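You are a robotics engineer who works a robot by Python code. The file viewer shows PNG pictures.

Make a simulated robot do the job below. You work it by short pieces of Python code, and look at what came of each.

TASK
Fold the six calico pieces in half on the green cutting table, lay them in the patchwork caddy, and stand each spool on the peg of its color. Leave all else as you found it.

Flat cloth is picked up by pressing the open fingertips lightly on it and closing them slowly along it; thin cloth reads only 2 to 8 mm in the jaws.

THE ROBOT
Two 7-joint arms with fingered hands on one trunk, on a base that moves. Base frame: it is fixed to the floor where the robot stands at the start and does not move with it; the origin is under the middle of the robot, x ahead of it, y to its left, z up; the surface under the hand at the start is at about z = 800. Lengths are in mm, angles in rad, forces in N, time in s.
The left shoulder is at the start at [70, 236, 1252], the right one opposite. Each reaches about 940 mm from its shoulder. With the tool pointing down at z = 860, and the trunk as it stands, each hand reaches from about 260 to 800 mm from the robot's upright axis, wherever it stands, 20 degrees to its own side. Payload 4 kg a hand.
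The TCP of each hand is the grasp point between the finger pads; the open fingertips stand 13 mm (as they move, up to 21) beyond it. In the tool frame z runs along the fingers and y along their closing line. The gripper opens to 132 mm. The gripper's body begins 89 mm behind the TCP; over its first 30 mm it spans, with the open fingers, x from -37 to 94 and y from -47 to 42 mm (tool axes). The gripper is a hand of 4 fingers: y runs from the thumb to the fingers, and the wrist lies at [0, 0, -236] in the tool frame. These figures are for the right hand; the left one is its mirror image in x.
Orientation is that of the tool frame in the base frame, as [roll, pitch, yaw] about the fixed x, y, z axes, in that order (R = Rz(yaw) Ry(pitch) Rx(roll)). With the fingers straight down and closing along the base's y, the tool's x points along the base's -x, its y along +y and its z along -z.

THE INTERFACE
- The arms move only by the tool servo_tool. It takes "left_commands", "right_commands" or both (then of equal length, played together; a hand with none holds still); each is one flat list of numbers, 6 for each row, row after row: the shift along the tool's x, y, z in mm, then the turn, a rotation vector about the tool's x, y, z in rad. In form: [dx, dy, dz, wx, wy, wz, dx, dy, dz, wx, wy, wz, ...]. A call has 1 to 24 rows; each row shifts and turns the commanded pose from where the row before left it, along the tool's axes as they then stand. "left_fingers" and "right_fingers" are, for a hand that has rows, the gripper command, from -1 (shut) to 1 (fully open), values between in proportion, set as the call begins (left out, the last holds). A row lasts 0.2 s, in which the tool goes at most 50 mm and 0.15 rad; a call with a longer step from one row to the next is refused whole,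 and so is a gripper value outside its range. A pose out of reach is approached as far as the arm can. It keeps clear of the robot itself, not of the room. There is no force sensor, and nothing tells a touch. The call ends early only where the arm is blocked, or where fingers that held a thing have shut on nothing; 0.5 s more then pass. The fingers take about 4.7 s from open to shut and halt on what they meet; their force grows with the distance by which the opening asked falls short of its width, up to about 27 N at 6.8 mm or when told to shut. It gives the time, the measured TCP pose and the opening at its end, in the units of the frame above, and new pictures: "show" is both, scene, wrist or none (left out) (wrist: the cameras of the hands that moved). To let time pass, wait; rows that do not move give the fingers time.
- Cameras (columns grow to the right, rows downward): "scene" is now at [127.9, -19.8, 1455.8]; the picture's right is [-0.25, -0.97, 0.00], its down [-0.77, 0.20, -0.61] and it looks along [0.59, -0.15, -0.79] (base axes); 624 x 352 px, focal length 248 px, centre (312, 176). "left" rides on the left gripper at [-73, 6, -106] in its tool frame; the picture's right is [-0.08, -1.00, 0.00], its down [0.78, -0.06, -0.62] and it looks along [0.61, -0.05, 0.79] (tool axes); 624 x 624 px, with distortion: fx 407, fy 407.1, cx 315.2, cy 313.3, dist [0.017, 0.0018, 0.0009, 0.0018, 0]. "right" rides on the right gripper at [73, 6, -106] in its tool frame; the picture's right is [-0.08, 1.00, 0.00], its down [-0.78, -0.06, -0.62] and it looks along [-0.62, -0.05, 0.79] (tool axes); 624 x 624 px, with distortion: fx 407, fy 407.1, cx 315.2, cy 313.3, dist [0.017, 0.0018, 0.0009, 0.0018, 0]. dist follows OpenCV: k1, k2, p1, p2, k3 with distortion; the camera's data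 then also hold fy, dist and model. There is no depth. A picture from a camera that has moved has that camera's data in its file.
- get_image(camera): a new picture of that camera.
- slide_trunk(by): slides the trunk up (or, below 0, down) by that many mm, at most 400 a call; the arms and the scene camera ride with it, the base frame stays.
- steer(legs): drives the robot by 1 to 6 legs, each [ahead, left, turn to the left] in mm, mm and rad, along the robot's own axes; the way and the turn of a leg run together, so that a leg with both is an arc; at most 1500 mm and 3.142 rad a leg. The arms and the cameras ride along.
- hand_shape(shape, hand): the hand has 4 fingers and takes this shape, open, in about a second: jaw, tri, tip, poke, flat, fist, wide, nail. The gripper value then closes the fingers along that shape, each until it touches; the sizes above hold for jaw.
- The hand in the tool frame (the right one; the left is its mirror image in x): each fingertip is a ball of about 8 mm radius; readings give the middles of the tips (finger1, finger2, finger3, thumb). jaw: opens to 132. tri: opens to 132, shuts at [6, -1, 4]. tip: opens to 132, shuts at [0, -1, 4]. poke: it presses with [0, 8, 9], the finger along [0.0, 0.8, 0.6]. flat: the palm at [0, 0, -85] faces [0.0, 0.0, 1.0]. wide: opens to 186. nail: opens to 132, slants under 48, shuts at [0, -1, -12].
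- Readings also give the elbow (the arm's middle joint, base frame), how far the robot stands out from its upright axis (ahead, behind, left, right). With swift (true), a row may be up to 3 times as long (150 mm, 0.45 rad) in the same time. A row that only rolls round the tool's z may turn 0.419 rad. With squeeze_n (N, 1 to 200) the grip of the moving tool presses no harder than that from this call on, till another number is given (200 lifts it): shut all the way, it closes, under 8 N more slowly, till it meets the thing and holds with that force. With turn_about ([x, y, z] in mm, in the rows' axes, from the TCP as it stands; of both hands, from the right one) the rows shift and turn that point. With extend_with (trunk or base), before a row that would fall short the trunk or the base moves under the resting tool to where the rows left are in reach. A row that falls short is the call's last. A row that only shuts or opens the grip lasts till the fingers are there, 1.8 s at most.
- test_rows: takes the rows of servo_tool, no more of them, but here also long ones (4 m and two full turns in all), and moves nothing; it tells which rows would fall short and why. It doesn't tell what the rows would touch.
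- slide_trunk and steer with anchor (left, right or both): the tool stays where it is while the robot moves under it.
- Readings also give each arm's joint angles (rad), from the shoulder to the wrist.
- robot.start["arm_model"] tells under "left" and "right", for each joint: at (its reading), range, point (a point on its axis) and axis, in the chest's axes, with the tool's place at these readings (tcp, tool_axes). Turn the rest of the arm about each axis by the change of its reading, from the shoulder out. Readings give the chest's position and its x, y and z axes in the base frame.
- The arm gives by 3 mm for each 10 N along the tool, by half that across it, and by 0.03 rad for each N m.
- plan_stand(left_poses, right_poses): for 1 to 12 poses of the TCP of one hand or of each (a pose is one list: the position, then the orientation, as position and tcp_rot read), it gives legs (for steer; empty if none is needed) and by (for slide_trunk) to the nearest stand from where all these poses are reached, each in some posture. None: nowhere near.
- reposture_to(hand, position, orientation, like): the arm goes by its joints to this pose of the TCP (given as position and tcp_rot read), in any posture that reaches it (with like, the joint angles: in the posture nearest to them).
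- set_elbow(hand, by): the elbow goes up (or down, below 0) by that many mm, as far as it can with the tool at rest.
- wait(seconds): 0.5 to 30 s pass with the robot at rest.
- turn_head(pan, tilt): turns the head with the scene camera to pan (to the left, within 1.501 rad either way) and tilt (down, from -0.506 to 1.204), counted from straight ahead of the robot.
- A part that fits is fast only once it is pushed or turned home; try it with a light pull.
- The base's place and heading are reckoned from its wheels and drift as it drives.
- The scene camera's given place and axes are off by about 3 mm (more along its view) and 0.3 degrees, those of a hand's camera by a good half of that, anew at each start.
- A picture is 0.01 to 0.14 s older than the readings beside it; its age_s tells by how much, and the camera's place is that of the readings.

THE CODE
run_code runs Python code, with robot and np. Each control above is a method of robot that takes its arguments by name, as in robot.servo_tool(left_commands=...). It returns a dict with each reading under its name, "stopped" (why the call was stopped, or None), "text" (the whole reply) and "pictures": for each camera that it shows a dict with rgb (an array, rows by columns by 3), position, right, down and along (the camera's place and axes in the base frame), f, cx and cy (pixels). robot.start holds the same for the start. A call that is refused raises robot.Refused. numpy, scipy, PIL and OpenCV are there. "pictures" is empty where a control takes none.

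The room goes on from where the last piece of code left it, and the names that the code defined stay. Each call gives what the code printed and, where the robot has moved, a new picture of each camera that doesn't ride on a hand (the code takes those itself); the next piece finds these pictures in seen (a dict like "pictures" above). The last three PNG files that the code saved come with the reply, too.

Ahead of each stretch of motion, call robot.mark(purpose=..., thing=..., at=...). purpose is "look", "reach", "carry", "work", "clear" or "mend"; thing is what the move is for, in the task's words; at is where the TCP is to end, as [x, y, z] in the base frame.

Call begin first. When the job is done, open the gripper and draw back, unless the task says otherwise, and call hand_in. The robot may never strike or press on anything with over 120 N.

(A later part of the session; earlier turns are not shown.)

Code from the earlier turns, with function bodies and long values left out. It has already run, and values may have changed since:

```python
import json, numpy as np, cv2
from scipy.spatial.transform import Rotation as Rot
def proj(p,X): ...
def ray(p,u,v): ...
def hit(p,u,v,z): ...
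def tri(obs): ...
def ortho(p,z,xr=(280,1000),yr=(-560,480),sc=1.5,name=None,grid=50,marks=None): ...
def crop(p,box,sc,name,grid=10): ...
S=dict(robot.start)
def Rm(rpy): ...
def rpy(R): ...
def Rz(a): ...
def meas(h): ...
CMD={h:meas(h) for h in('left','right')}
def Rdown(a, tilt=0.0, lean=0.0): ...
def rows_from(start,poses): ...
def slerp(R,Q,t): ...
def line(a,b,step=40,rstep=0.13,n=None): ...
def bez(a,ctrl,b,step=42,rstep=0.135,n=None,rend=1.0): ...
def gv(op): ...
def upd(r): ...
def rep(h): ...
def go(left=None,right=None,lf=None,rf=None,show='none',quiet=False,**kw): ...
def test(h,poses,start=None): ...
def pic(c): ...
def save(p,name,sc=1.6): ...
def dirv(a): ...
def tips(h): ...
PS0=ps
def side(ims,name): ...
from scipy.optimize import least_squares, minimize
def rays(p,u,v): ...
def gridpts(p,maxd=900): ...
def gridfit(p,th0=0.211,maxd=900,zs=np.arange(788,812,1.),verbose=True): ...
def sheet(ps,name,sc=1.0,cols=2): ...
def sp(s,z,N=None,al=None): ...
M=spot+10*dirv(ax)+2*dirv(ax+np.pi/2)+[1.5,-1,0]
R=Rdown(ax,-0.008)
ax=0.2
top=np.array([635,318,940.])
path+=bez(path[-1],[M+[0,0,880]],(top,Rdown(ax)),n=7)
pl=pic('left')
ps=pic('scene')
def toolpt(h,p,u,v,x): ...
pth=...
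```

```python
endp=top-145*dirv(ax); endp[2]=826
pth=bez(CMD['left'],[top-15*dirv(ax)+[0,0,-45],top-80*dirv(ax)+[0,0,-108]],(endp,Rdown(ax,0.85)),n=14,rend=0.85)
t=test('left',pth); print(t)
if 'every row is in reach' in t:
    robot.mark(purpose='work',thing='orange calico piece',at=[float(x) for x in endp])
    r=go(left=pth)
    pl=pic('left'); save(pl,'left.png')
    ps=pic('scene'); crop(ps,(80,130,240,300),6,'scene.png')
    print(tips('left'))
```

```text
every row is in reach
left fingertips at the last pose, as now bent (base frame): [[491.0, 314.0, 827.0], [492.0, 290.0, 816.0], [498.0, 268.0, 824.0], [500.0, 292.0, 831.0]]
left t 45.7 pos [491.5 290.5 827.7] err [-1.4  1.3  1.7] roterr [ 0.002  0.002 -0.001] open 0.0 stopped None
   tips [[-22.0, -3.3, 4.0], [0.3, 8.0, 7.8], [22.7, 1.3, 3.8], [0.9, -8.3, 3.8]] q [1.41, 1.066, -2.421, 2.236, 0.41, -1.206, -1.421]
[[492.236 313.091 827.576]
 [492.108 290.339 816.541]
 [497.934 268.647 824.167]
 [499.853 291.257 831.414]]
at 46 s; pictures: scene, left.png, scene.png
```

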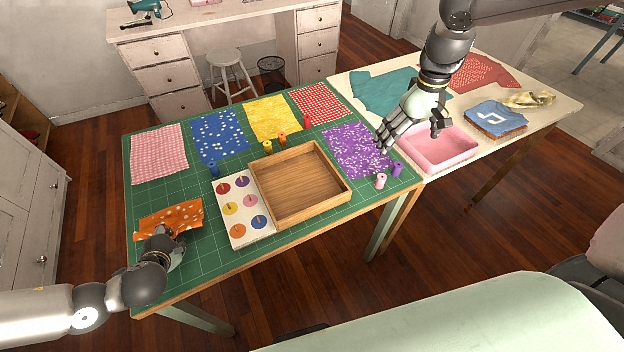

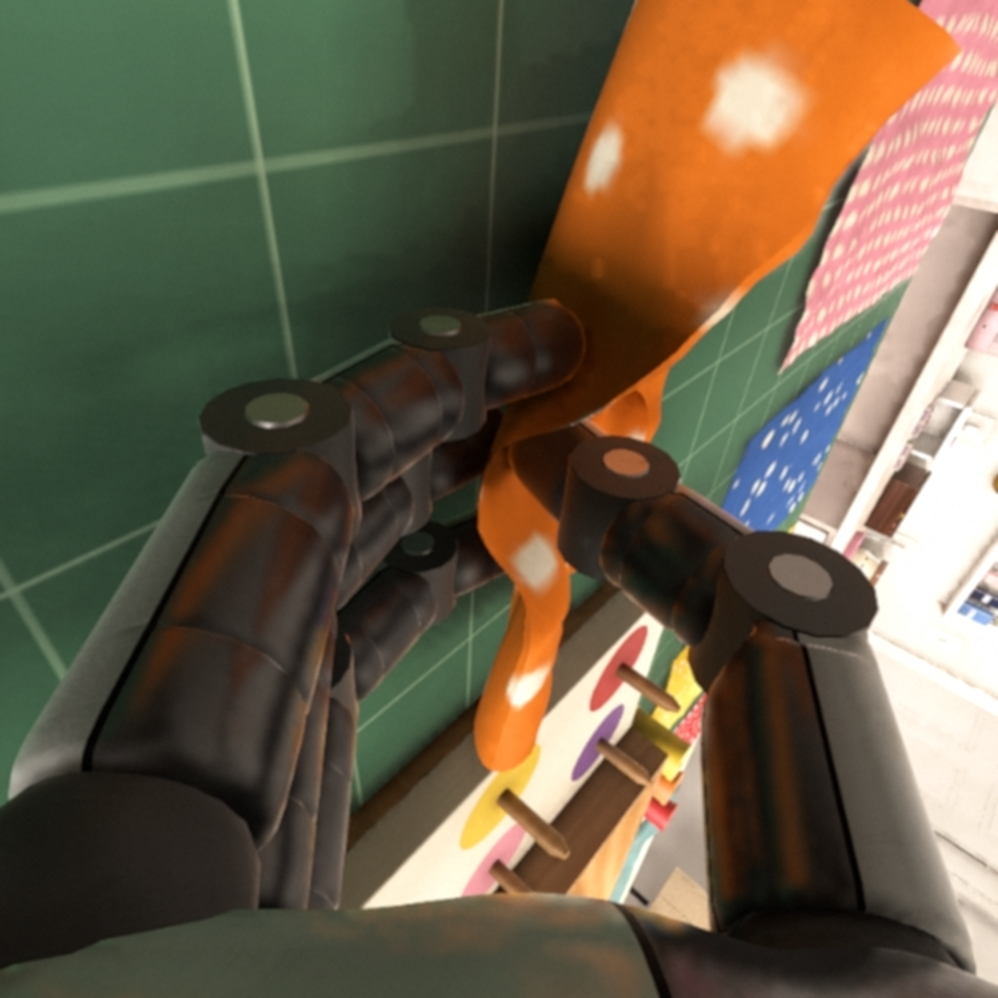

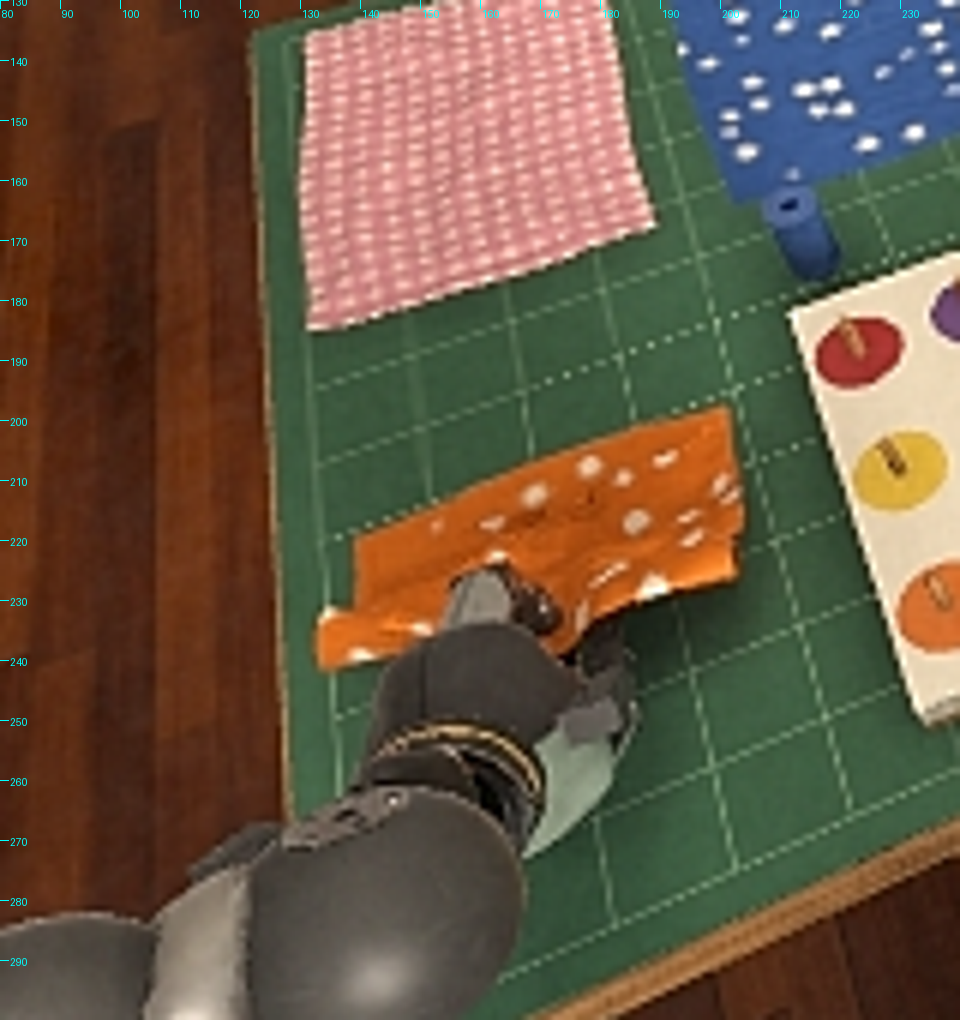

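```python
print(S['left_elbow'])
R=CMD['left'][1]; d=dirv(ax)
robot.mark(purpose='clear',thing='orange calico piece',at=[float(x) for x in endp-60*d+[0,0,30]])
pth=[(endp+[0,0,3],R),(endp-2*d+[0,0,5],R),(endp-10*d+[0,0,6],R),(endp-24*d+[0,0,8],R),(endp-42*d+[0,0,14],R),(endp-58*d+[0,0,30],R)]
r=go(left=pth,lf=26)
pl=pic('left'); save(pl,'left.png')
ps=pic('scene'); crop(ps,(80,130,240,300),6,'scene.png')
ortho(ps,801,xr=(380,760),yr=(130,470),sc=2.8,name='o1.png')
```

```text
[250.1, 530.1, 1201.1]
left t 50.4 pos [433.9 278.5 857.3] err [-2.1  0.8  1.3] roterr [-0.     0.001 -0.004] open 26.2 stopped None
   tips [[-23.7, 21.0, 5.2], [0.4, 21.3, 5.2], [23.4, 21.1, 6.5], [0.1, -23.2, 2.9]] q [-0.138, 0.904, -0.902, 2.416, 1.183, -1.087, -2.946]
at 50 s; pictures: scene, left.png, scene.png, o1.png
```

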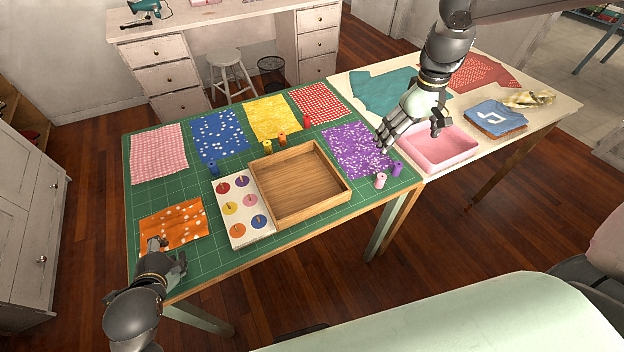

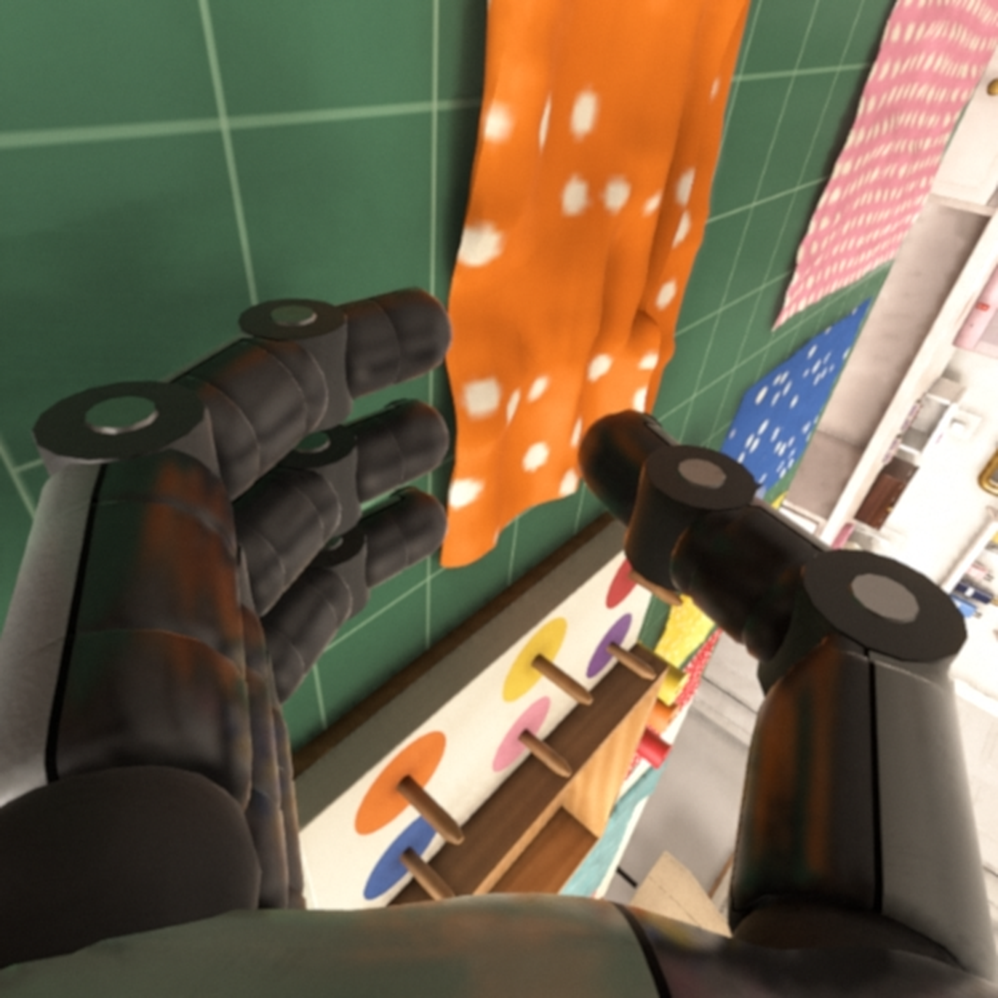

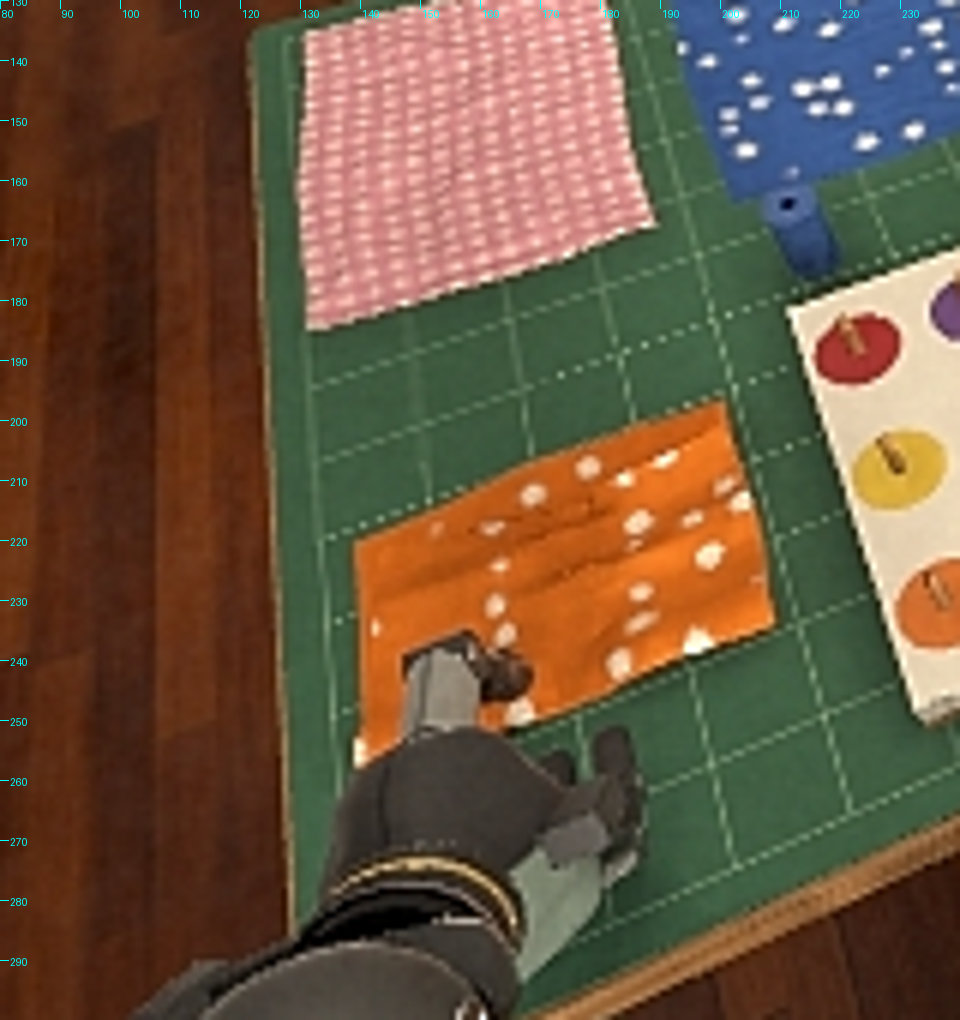

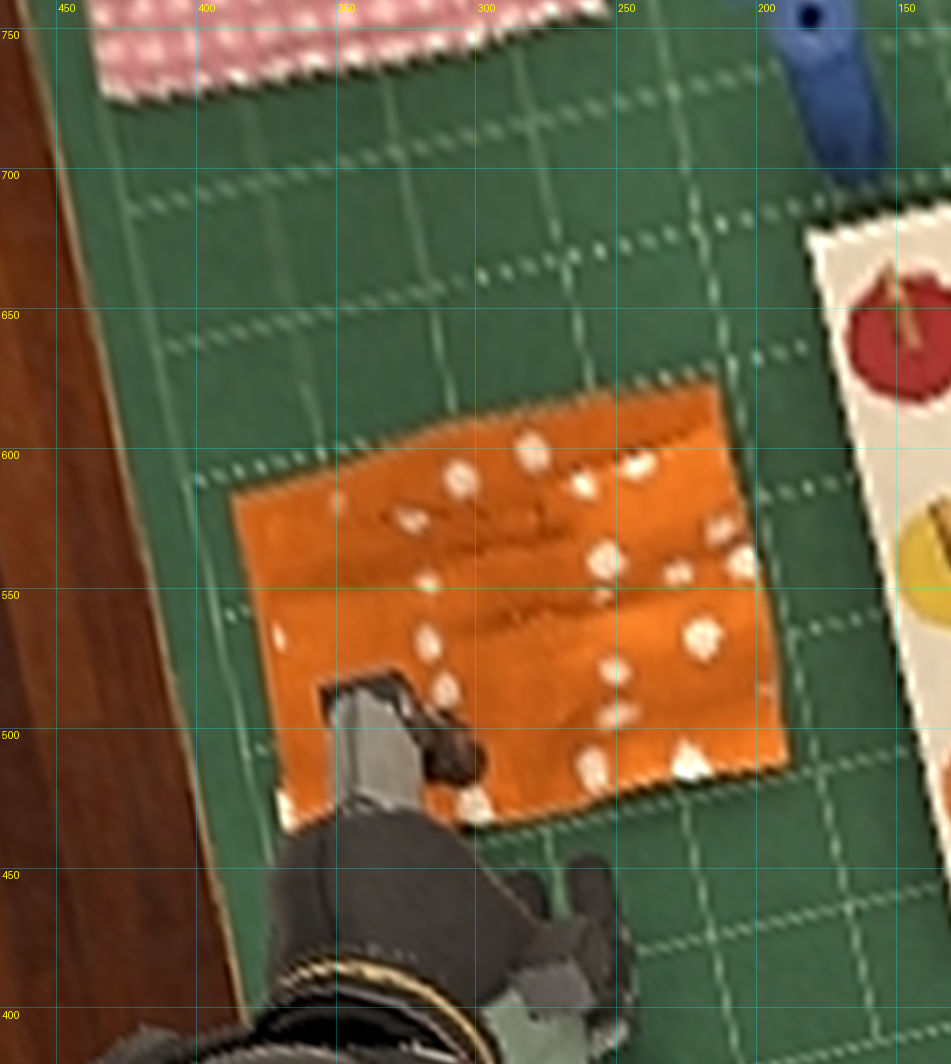

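```python
print(S['left_elbow'])
R=Rdown(ax,0.2); d=dirv(ax)
c1=np.array([568,306,0.])
pth=bez(CMD['left'],[[480,288,880],c1+[0,0,865]],(c1+[0,0,826],R),n=9,rend=0.85)
t=test('left',pth); print(t)
robot.mark(purpose='mend',thing='orange calico piece',at=[568.,306.,817.])
r=go(left=pth)
print(S['left_elbow'])
pl=pic('left'); save(pl,'left.png'); gridfit(pl,maxd=400)
ortho(pl,801,xr=(440,680),yr=(170,420),sc=3.5,name='o1.png',marks=list(tips('left')))
print(tips('left'))
```

```text
[57.0, 493.1, 1017.1]
every row is in reach
left fingertips at the last pose, as now bent (base frame): [[542.0, 325.0, 818.0], [547.0, 303.0, 818.0], [552.0, 280.0, 817.0], [589.0, 311.0, 829.0]]
left t 53.0 pos [565.9 306.6 827.3] err [-2.1  0.6  1.3] roterr [ 0.001  0.005 -0.001] open 26.2 stopped None
   tips [[-23.7, 21.0, 5.2], [0.4, 21.3, 5.2], [23.4, 21.1, 6.5], [0.1, -23.2, 2.9]] q [0.279, -0.04, 0.267, 1.78, -0.356, -1.859, -2.868]
[194.9, 230.0, 926.0]
n 3575 z,th,u0,v0 [796.433   0.204  15.523  -7.279] med res 0.53
[[542.013 325.983 818.165]
 [546.484 302.299 818.059]
 [551.465 279.843 816.776]
 [588.782 311.104 828.964]]
at 53 s; pictures: scene, left.png, o1.png
```

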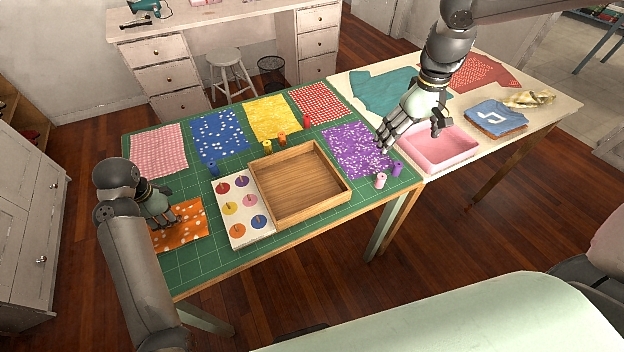

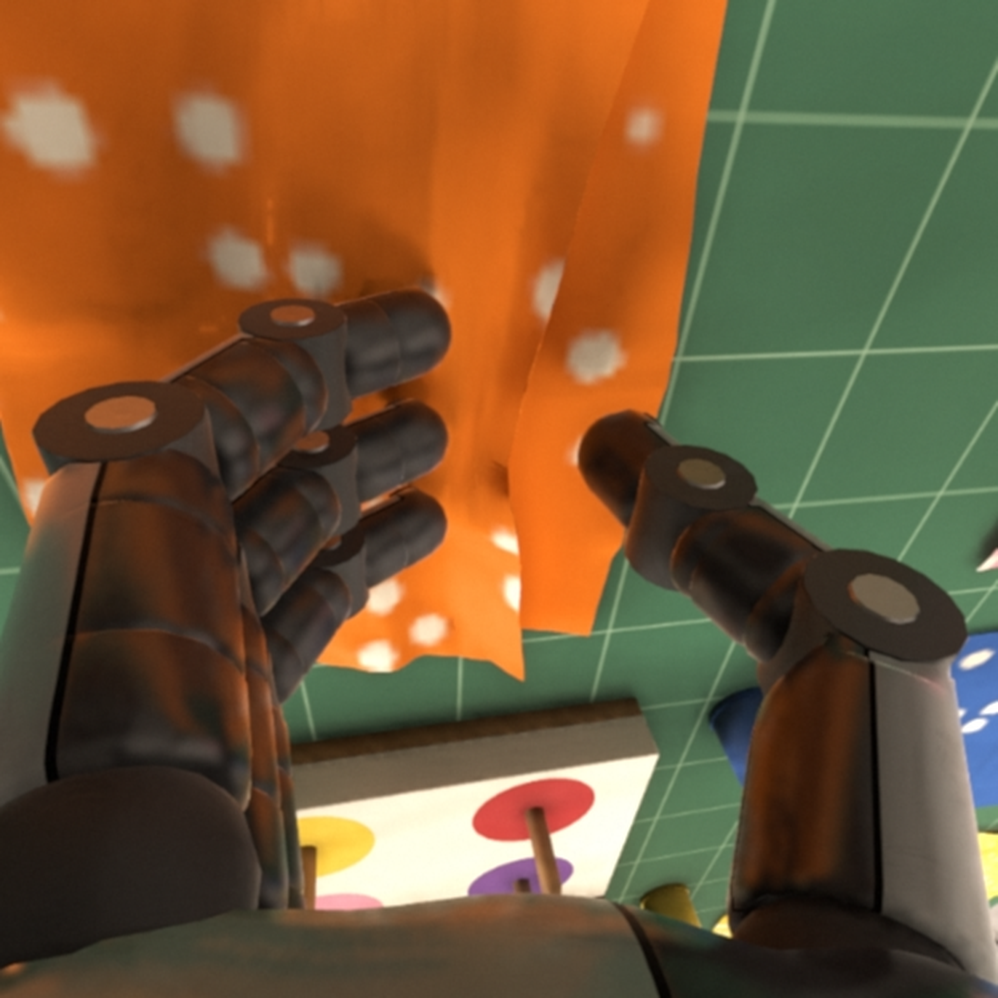

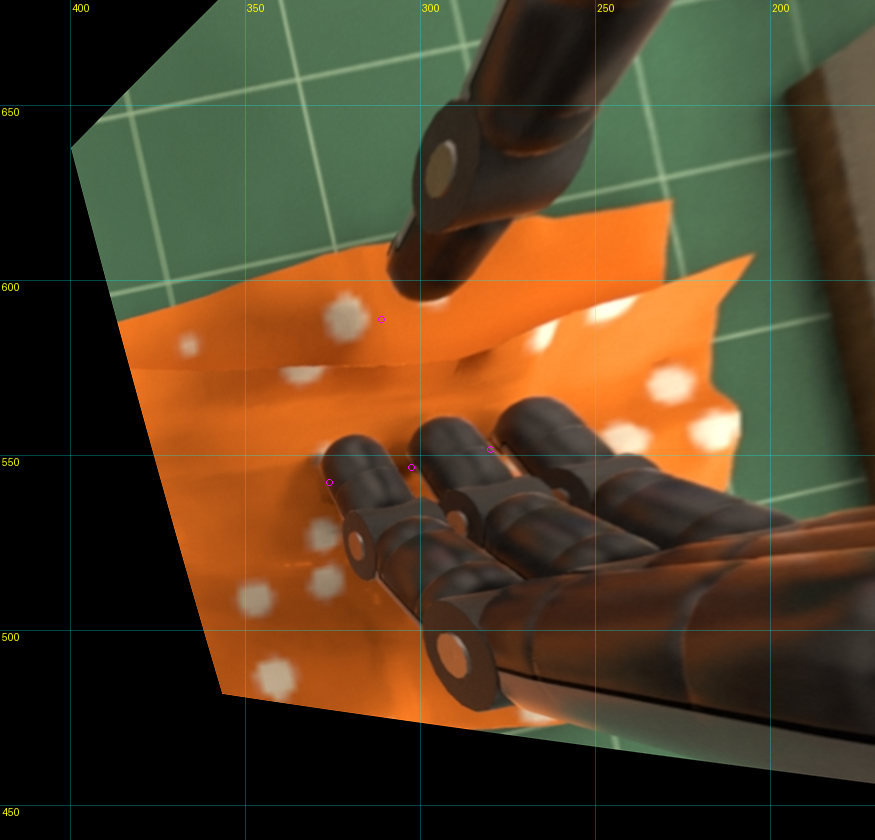

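```python
robot.mark(purpose='mend',thing='orange calico piece',at=[float(x) for x in c1+38*d+[0,0,817]])
r=go(left=[(c1+[0,0,820],R),(c1+[0,0,816.5],R)]+[(c1+k*d+[0,0,816.5],R) for k in (4,10,16,20)])
pl=pic('left')
A=ortho(pl,801,xr=(440,680),yr=(170,420),sc=3.2,marks=list(tips('left')))
ps=pic('scene');B=ortho(ps,801,xr=(440,680),yr=(170,420),sc=3.2)
side([A,B],'o1.png')
```

```text
left t 54.5 pos [585.8 309.6 818. ] err [-1.8 -0.4  1.5] roterr [-0.001  0.004 -0.001] open 26.2 stopped None
   tips [[-23.7, 21.0, 5.2], [0.4, 21.3, 5.2], [23.4, 21.1, 6.5], [0.1, -23.2, 2.9]] q [0.33, -0.033, 0.29, 1.686, -0.45, -1.819, -2.791]
at 55 s; pictures: scene, o1.png
```

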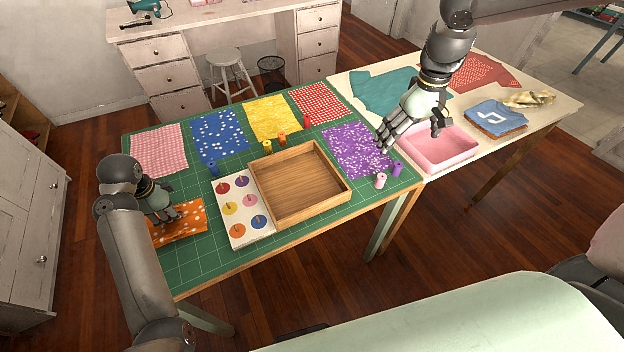

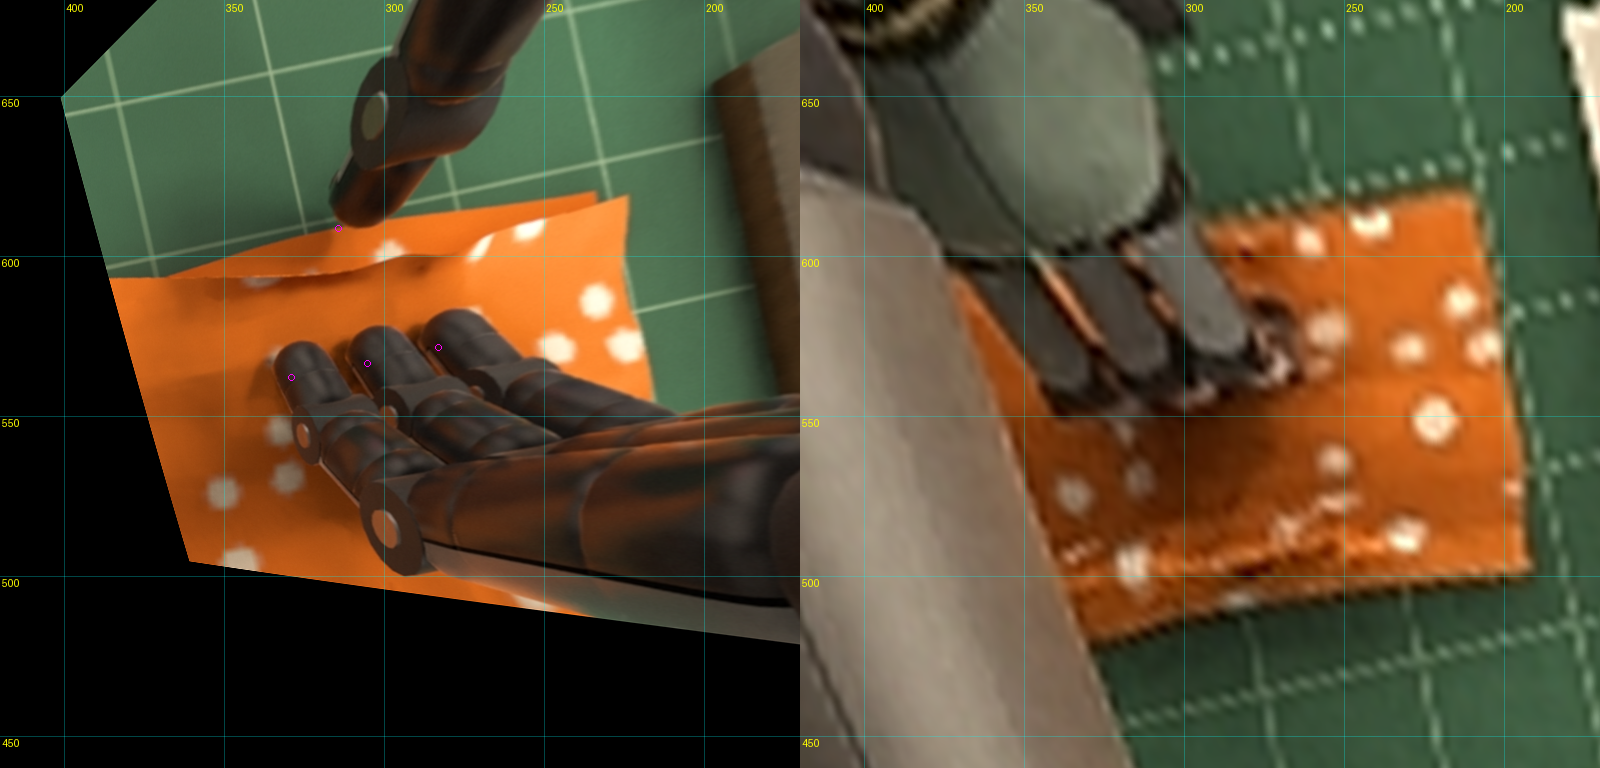

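```python
pth=[(c1+k*d+[0,0,816.5],R) for k in (25,30)]+[(c1+30*d+[0,0,824],R),(c1+30*d+[0,0,845],Rdown(ax,0.15))]
r=go(left=pth)
robot.mark(purpose='clear',thing='orange calico piece',at=[560.,330.,960.])
pth=line(CMD['left'],(np.array([560,330,960.]),Rdown(ax,0.1)),n=3)
print(test('left',pth))
r=go(left=pth,lf=64)
print(S['left_elbow'])
ps=pic('scene');B=ortho(ps,801,xr=(420,680),yr=(150,420),sc=3.2,name='o1.png')
pl=pic('left'); save(pl,'left.png')
```

```text
left t 55.8 pos [595.6 311.6 845.9] err [-1.8 -0.4  0.9] roterr [-0.001  0.006  0.001] open 26.2 stopped None
   tips [[-23.7, 21.0, 5.2], [0.4, 21.3, 5.2], [23.4, 21.1, 6.5], [0.1, -23.2, 2.9]] q [0.422, -0.042, 0.311, 1.646, -0.445, -1.923, -2.812]
left hand would fall short: row 1, 2, 3 (row 1: joint 6, 7 at its end (1 is at the shoulder); short by 4.0 mm and 0.0 rad; another posture of the arm reaches the last pose; with extend_with the robot looks for a place from which the rows are in reach)
left fingertips at the last pose, as now bent (base frame): [[534.0, 349.0, 954.0], [538.0, 327.0, 954.0], [543.0, 304.0, 953.0], [581.0, 335.0, 961.0]]
left t 56.7 pos [584.4 318.3 880.8] err [ 24.4 -11.7 -79.2] roterr [ 0.01  -0.034  0.002] open 61.0 stopped None
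   tips [[-23.2, 39.5, 5.0], [-0.3, 39.5, 6.0], [22.8, 38.0, 6.0], [-0.2, -40.6, 3.6]] q [0.417, 0.021, 0.211, 1.735, -0.162, -2.014, -3.004]
[238.9, 248.9, 948.1]
at 57 s; pictures: scene, o1.png, left.png
```

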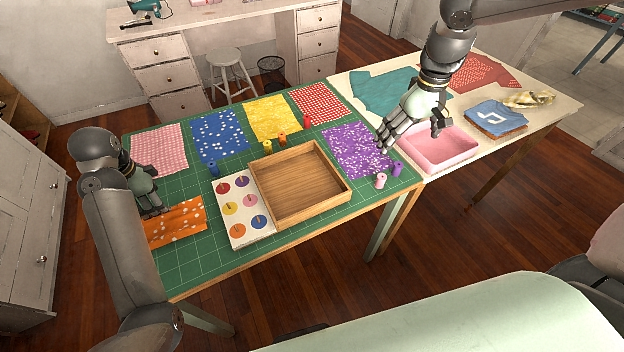

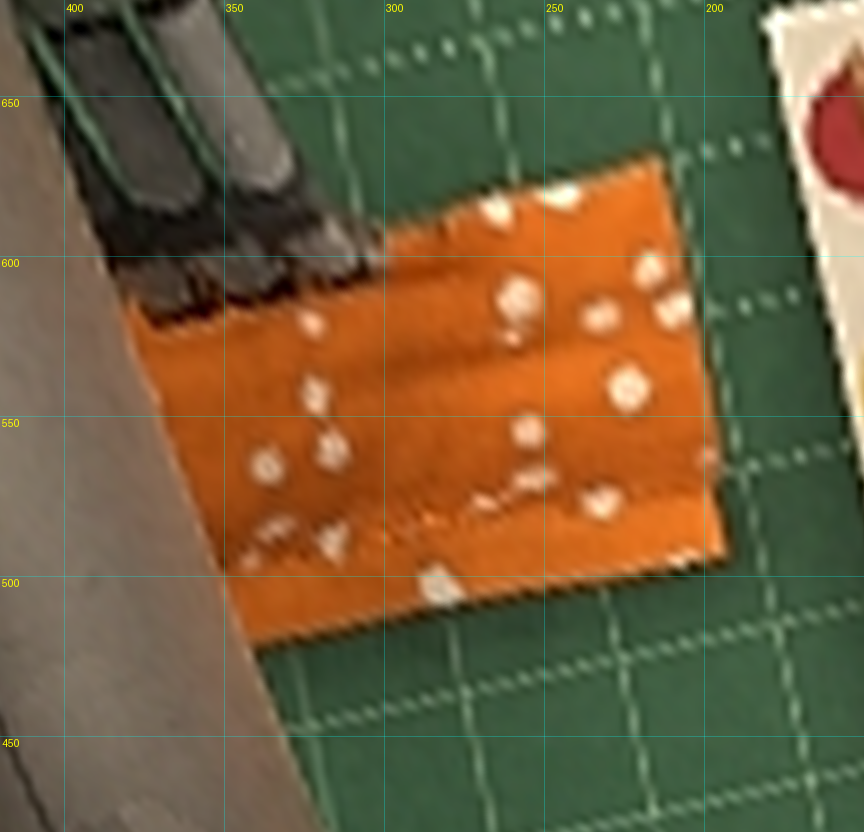

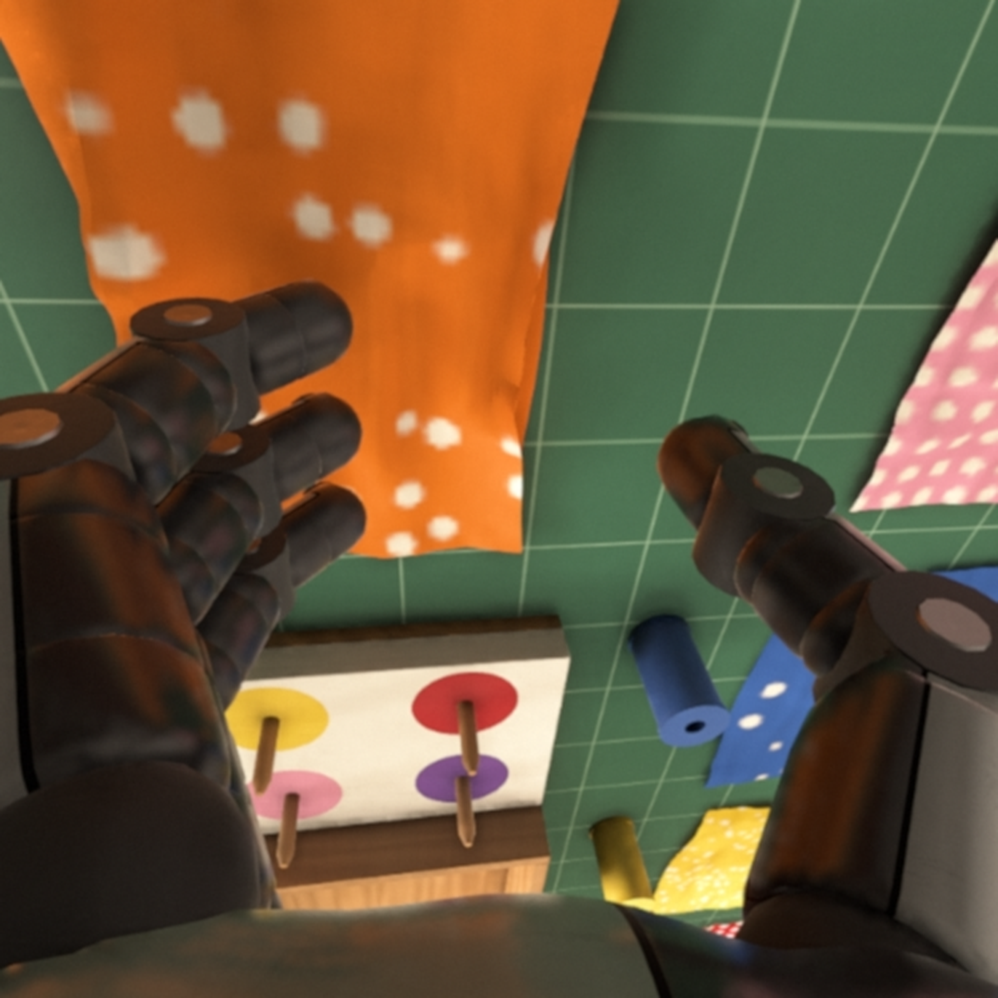

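```python
robot.mark(purpose='mend',thing='orange calico piece',at=[584.,318.,881.])
r=robot.set_elbow(hand='left',by=400); upd(r); CMD['left']=meas('left'); rep('left'); print(S['left_elbow'])
TH=0.216
def toT(p): return np.array([p[0]*np.cos(TH)+p[1]*np.sin(TH),-p[0]*np.sin(TH)+p[1]*np.cos(TH)])
for uv in ((233,335),(367,262),(380,256)): print(toT(hit(PS0,*uv,0)))
pr=pic('right'); ps=pic('scene')
A=ortho(pr,799,xr=(480,900),yr=(-500,-180),sc=2.4,grid=20); B=ortho(PS0,799,xr=(480,900),yr=(-500,-180),sc=2.4,grid=20)
side([A,B],'o1.png')
save(ps,'scene.png',2.5)
```

```text
left t 57.1 pos [584.5 317.6 881.2] err [0. 0. 0.] roterr [0. 0. 0.] open 63.0 stopped None
   tips [[-23.2, 40.4, 4.9], [-0.3, 39.5, 6.0], [23.3, 41.1, 5.9], [0.2, -41.4, 4.5]] q [0.417, 0.019, 0.211, 1.735, -0.164, -2.014, -3.002]
[238.9, 248.9, 948.1]
[409.486 246.272]
[ 410.716 -552.986]
[ 405.535 -642.156]
at 57 s; pictures: scene, o1.png, scene.png
```

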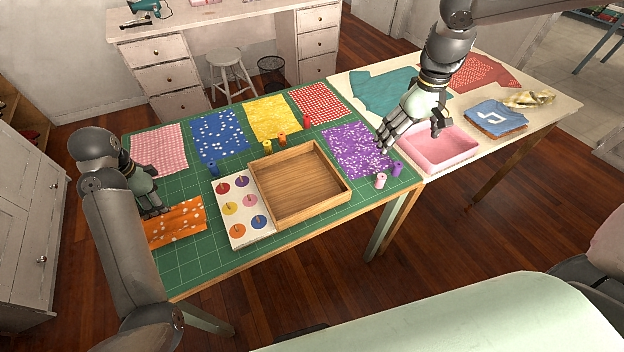

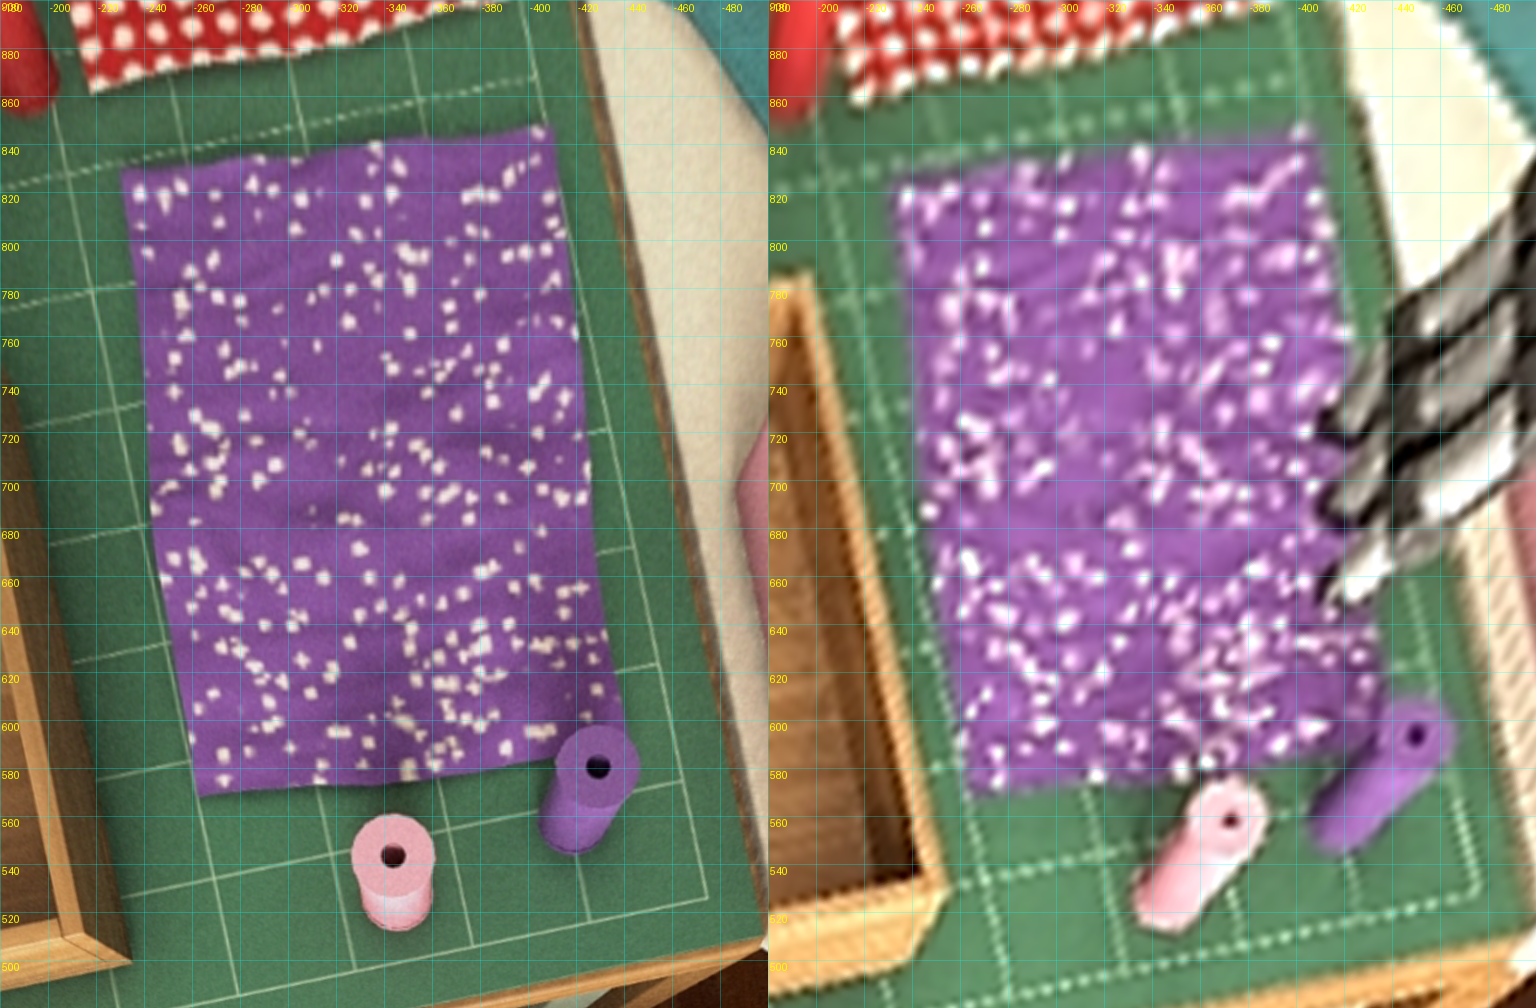

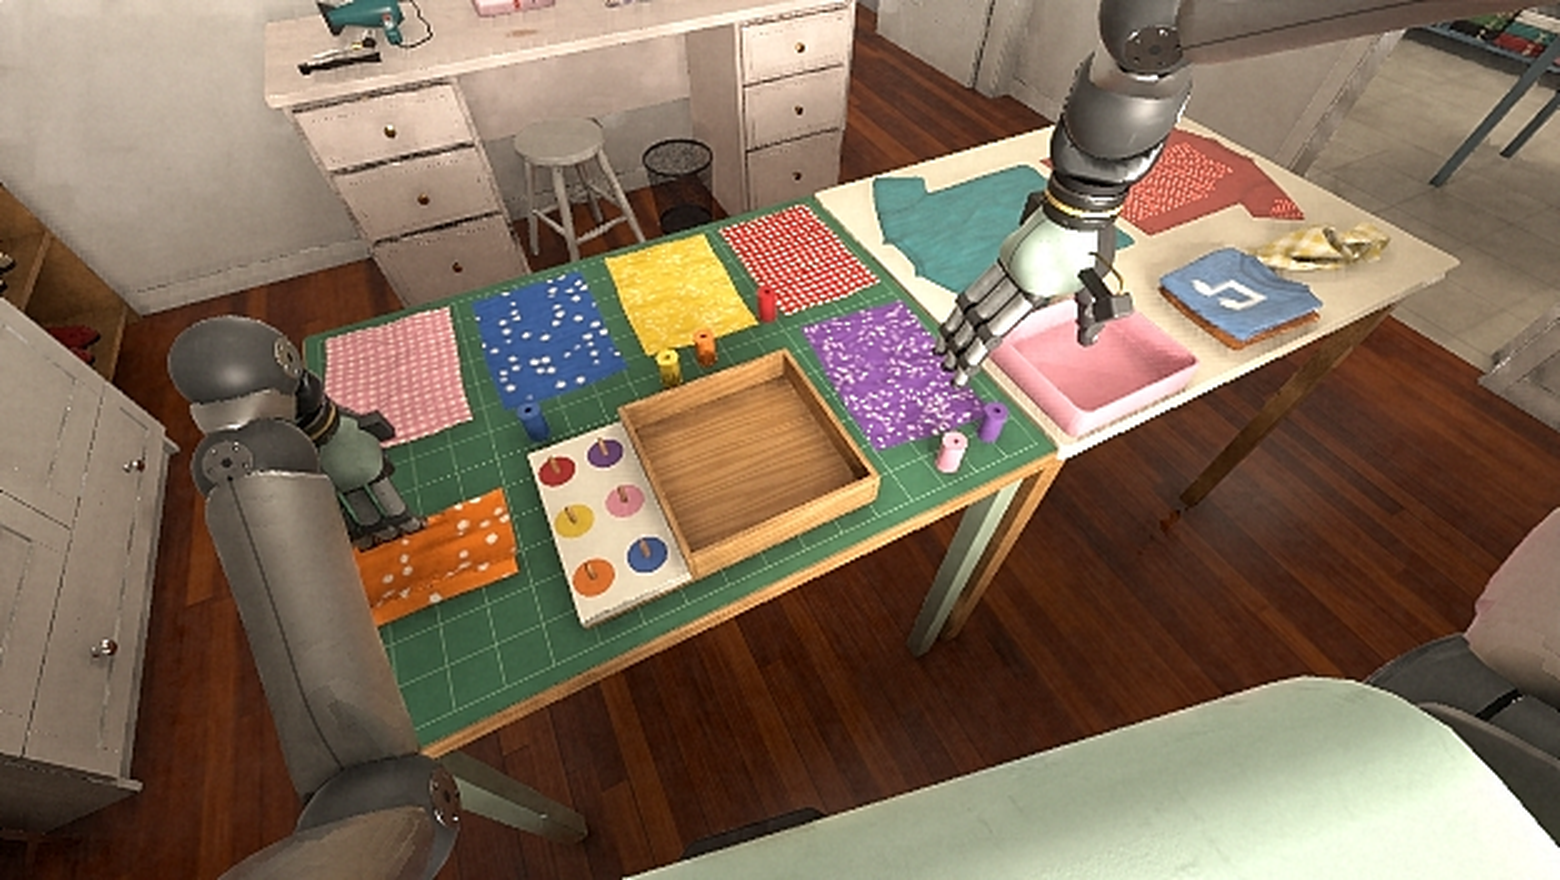

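```python
AM=robot.start['arm_model']
def chest():
    return np.array(S['chest position'],float),np.array(S['chest axes'],float).T
def fk(h,q,C=None):
    m=AM[h]; Rr=np.eye(3); t=np.zeros(3); pts=[]
    for i in range(7):
        p=np.array(m['point'][i]); axs=np.array(m['axis'][i]); axs=axs/np.linalg.norm(axs)
        pts.append(Rr@p+t)
        Ri=Rot.from_rotvec(axs*(q[i]-m['at'][i])).as_matrix()
        t=t+Rr@(p-Ri@p); Rr=Rr@Ri
    tcp=Rr@np.array(m['tcp'])+t; T=Rr@np.array(m['tool_axes']).T
    c,Cx=C or chest()
    return c+Cx@tcp,Cx@T,np.array([c+Cx@p for p in pts])
p,T,pts=fk('left',S['left_joint angles']); print(p,meas('left')[0],Rot.from_matrix(T@meas('left')[1].T).as_rotvec(),pts[3])
def ik(h,p,R,q0,w=0.02,C=None):
    rg=np.array(AM[h]['range'])
    def f(q):
        a,T,_=fk(h,q,C); return np.r_[(a-p)/100,Rot.from_matrix(T@R.T).as_rotvec()*3,w*(q-q0)]
    o=least_squares(f,np.clip(q0,rg[:,0]+.01,rg[:,1]-.01),bounds=(rg[:,0],rg[:,1]))
    return o.x,np.linalg.norm(o.fun[:3])*100,np.linalg.norm(o.fun[3:6])/3
qn=np.array(S['left_joint angles'])
for tp in ([600,330,980],[560,350,1000]):
    q,e,er=ik('left',np.array(tp,float),Rdown(0.1,0.1),np.array([1.84,0.6,-2.09,1.3,-1.2,0.3,-0.75])); print(q,e,er)
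    for t in np.linspace(0,1,9):
        p,T,pts=fk('left',qn+(q-qn)*t); print(round(t,2),p.round(),T[:,2].round(2),pts[3].round())
```

```text
[581.084 317.723 882.523] [584.5 317.6 881.2] [-0.002 -0.003 -0.   ] [238.588 248.761 947.641]
[ 1.97   0.777 -2.094  1.544 -1.274  0.213 -0.728] 0.007753444879601237 2.394098015089584e-05
0.0 [581. 318. 883.] [ 0.13  0.03 -0.99] [239. 249. 948.]
0.12 [ 707.  259. 1008.] [ 0.56  0.16 -0.82] [294. 273. 988.]
0.25 [ 771.  160. 1121.] [ 0.83  0.08 -0.54] [ 337.  297. 1037.]
0.38 [ 781.   57. 1176.] [ 0.92 -0.13 -0.36] [ 367.  321. 1091.]
0.5 [ 765.   -7. 1162.] [ 0.87 -0.32 -0.37] [ 384.  347. 1148.]
0.62 [ 744.   -2. 1101.] [ 0.75 -0.38 -0.54] [ 386.  374. 1205.]
0.75 [ 718.   77. 1033.] [ 0.59 -0.29 -0.76] [ 376.  402. 1258.]
0.88 [674. 201. 990.] [ 0.37 -0.11 -0.92] [ 354.  431. 1304.]
1.0 [600. 330. 980.] [ 0.1   0.01 -0.99] [ 322.  460. 1342.]
[ 2.047  0.905 -2.085  1.702 -1.338  0.192 -0.711] 0.011905522299908263 3.5183696553825685e-05
0.0 [581. 318. 883.] [ 0.13  0.03 -0.99] [239. 249. 948.]
0.12 [ 708.  267. 1022.] [ 0.58  0.18 -0.8 ] [296. 278. 990.]
0.25 [ 768.  173. 1147.] [ 0.86  0.1  -0.5 ] [ 339.  308. 1043.]
0.38 [ 774.   74. 1209.] [ 0.95 -0.11 -0.31] [ 368.  337. 1102.]
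0.5 [ 756.   15. 1196.] [ 0.9  -0.31 -0.32] [ 380.  368. 1163.]
0.62 [ 734.   27. 1134.] [ 0.78 -0.36 -0.5 ] [ 376.  399. 1222.]
0.75 [ 703.  110. 1065.] [ 0.63 -0.26 -0.74] [ 358.  431. 1274.]
0.88 [ 648.  233. 1018.] [ 0.4  -0.09 -0.91] [ 327.  462. 1317.]
1.0 [ 560.  350. 1000.] [ 0.1   0.01 -0.99] [ 287.  492. 1347.]
at 57 s; pictures: none, as the robot has not moved
```

```python
robot.mark(purpose='mend',thing='orange calico piece',at=[600.,330.,980.])
try:
    r=robot.reposture_to(hand='left',position=[600,330,980],orientation=[float(x) for x in rpy(Rdown(0.1,0.1))],like=[1.97,0.777,-2.094,1.544,-1.274,0.213,-0.728])
    upd(r); CMD['left']=(np.array([600,330,980.]),Rdown(0.1,0.1)); rep('left'); print(S['left_elbow'])
except robot.Refused as e: print('refused',e)
```

```text
left t 62.3 pos [599.7 330.3 980. ] err [-0.3  0.3  0. ] roterr [ 0.002 -0.002 -0.002] open 63.2 stopped None
   tips [[-23.2, 40.4, 4.9], [-0.3, 40.0, 5.7], [23.3, 41.1, 5.9], [0.2, -41.4, 4.5]] q [1.974, 0.794, -2.082, 1.569, -1.283, 0.197, -0.723]
[318.1, 464.0, 1342.1]
at 62 s; pictures: scene
```

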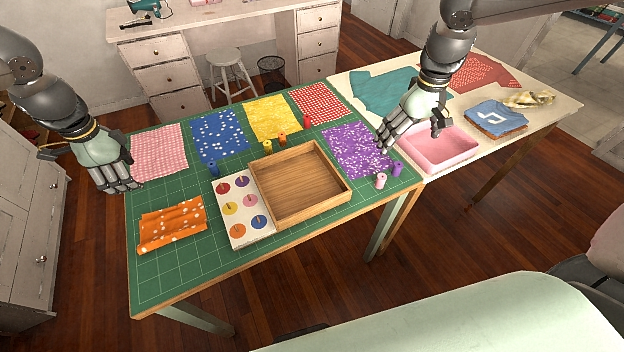

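```python
GREF=gridfit(PS0,maxd=1000)
def toG(X,g): 
    th=g[1]; return np.array([X[0]*np.cos(th)+X[1]*np.sin(th)-g[2],-X[0]*np.sin(th)+X[1]*np.cos(th)-g[3]])
def fromG(gc,g,prior):
    dl=(np.asarray(gc)-toG(prior,g)+25)%50-25; th=g[1]
    return np.array([prior[0],prior[1],0.])+dl[0]*dirv(th)+dl[1]*dirv(th+np.pi/2)
def ok(h,pth,start=None):
    t=test(h,pth[:24],start)
    if 'every row is in reach' not in t: print(t); return False
    return True
def G1(h,pth,f=None,**kw):
    if not ok(h,pth): raise RuntimeError('out of reach')
    return go(**{h:pth,h[0]+'f':f},**kw)
def fl(x): return [float(round(v,1)) for v in x]
ax=0.12; d=dirv(ax)
gP=gridfit(pr,maxd=450)
Mp=np.array([706.5,-335.5,0])-6*d
gM=toG(Mp,gP); print(gM)
robot.mark(purpose='reach',thing='purple calico piece',at=fl(Mp+[0,0,809]))
pth=bez(CMD['right'],[Mp+[-20,0,990]],(Mp+[0,0,850],Rdown(ax,-0.008)),n=15,rend=0.9)
r=G1('right',pth,64,squeeze_n=20)
pr2=pic('right'); g=gridfit(pr2,maxd=400); print(fromG(gM,g,Mp))
A=ortho(pr2,g[0]+3,xr=(540,880),yr=(-470,-200),sc=2.8,grid=20,marks=list(tips('right'))); B=ortho(pr,gP[0]+3,xr=(540,880),yr=(-470,-200),sc=2.8,grid=20,marks=[Mp])
side([A,B],'o1.png'); save(pr2,'right.png')
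```

```text
n 1267 z,th,u0,v0 [796.158   0.216  14.5    20.337] med res 0.95
n 3995 z,th,u0,v0 [798.51    0.205  17.984 -22.265] med res 0.56
[ 599.248 -449.782]
right hand would fall short: row 8, 9, 10, 11, 12, 13, 14, 15 (row 8: joint 1, 2 at its end (1 is at the shoulder); short by 7.0 mm and 0.035 rad; another posture of the arm reaches the last pose; with extend_with the robot looks for a place from which the rows are in reach)
right fingertips at the last pose, as now bent (base frame): [[629.0, -367.0, 847.0], [626.0, -344.0, 847.0], [623.0, -322.0, 847.0], [774.0, -327.0, 847.0]]
Traceback (most recent call last):
  File "code34", line 22, in <module>
    r=G1('right',pth,64,squeeze_n=20)
  File "code34", line 13, in G1
    if not ok(h,pth): raise RuntimeError('out of reach')
                      ^^^^^^^^^^^^^^^^^^^^^^^^^^^^^^^^^^
RuntimeError: out of reach
at 62 s; pictures: scene
```

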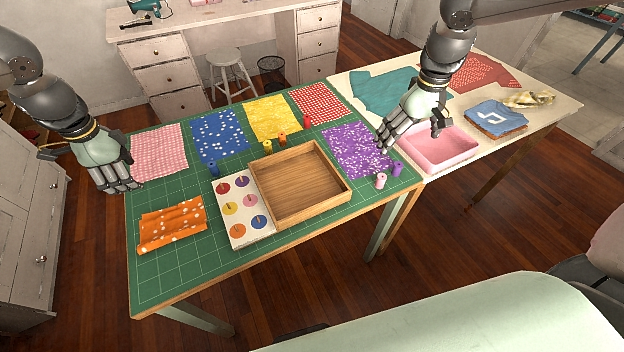

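```python
qn=np.array(S['right_joint angles']); tp=Mp+[-25,0,930]; TR=Rdown(ax)
rng=np.random.default_rng(0); rg=np.array(AM['right']['range']); sols=[]
for k in range(60):
    q0=rg[:,0]+rng.random(7)*(rg[:,1]-rg[:,0])
    q,e,er=ik('right',tp,TR,q0,w=0.005)
    if e<1 and er<0.01:
        el=fk('right',q)[2][3]; sols.append((el[2],q,el))
for z,q,el in sorted(sols,key=lambda s:-s[0]): print(q.round(2),el.round())
```

```text
[ 1.93 -0.04  2.57  1.08  0.79  0.74  0.29] [ 405. -237. 1350.]
[ 1.93 -0.04  2.57  1.08  0.79  0.74  0.29] [ 405. -237. 1350.]
[ 1.93 -0.04  2.57  1.08  0.79  0.74  0.29] [ 405. -237. 1350.]
[ 1.93 -0.04  2.57  1.08  0.79  0.74  0.29] [ 405. -237. 1350.]
[ 1.93 -0.04  2.56  1.08  0.79  0.73  0.29] [ 405. -236. 1349.]
[ 1.91  0.39 -2.57  1.04 -0.92  0.69 -0.97] [ 388. -349. 1338.]
[ 1.91  0.39 -2.57  1.04 -0.92  0.69 -0.97] [ 388. -349. 1338.]
[ 1.91  0.39 -2.57  1.04 -0.92  0.69 -0.97] [ 388. -349. 1338.]
[ 1.88  0.4  -2.49  1.01 -1.01  0.65 -1.03] [ 389. -353. 1330.]
[ 1.78  0.45 -2.21  0.9  -1.24  0.48 -1.22] [ 391. -362. 1301.]
[ 1.67  0.47 -1.93  0.79 -1.41  0.28 -1.36] [ 393. -365. 1275.]
[ 1.63 -0.14  1.79  0.75  1.47  0.2   0.84] [ 418. -218. 1266.]
[ 1.63 -0.14  1.79  0.75  1.47  0.2   0.84] [ 418. -218. 1266.]
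[ 1.63 -0.14  1.79  0.75  1.47  0.2   0.84] [ 418. -218. 1266.]
[ 1.63 -0.14  1.79  0.75  1.47  0.2   0.84] [ 418. -218. 1266.]
[ 1.63  0.47 -1.81  0.75 -1.47  0.2  -1.41] [ 394. -364. 1266.]
[ 1.63  0.47 -1.81  0.75 -1.47  0.2  -1.41] [ 394. -364. 1266.]
[ 1.63  0.47 -1.81  0.75 -1.47  0.2  -1.41] [ 394. -364. 1266.]
[ 1.63  0.47 -1.81  0.75 -1.47  0.2  -1.41] [ 394. -364. 1266.]
[ 1.63  0.47 -1.81  0.75 -1.47  0.2  -1.41] [ 394. -364. 1266.]
[ 1.63  0.47 -1.81  0.75 -1.47  0.2  -1.41] [ 394. -364. 1266.]
[ 1.63  0.47 -1.81  0.75 -1.47  0.19 -1.41] [ 394. -364. 1266.]
[ 1.63  0.47 -1.81  0.75 -1.47  0.2  -1.41] [ 394. -364. 1266.]
at 62 s; pictures: none, as the robot has not moved
```

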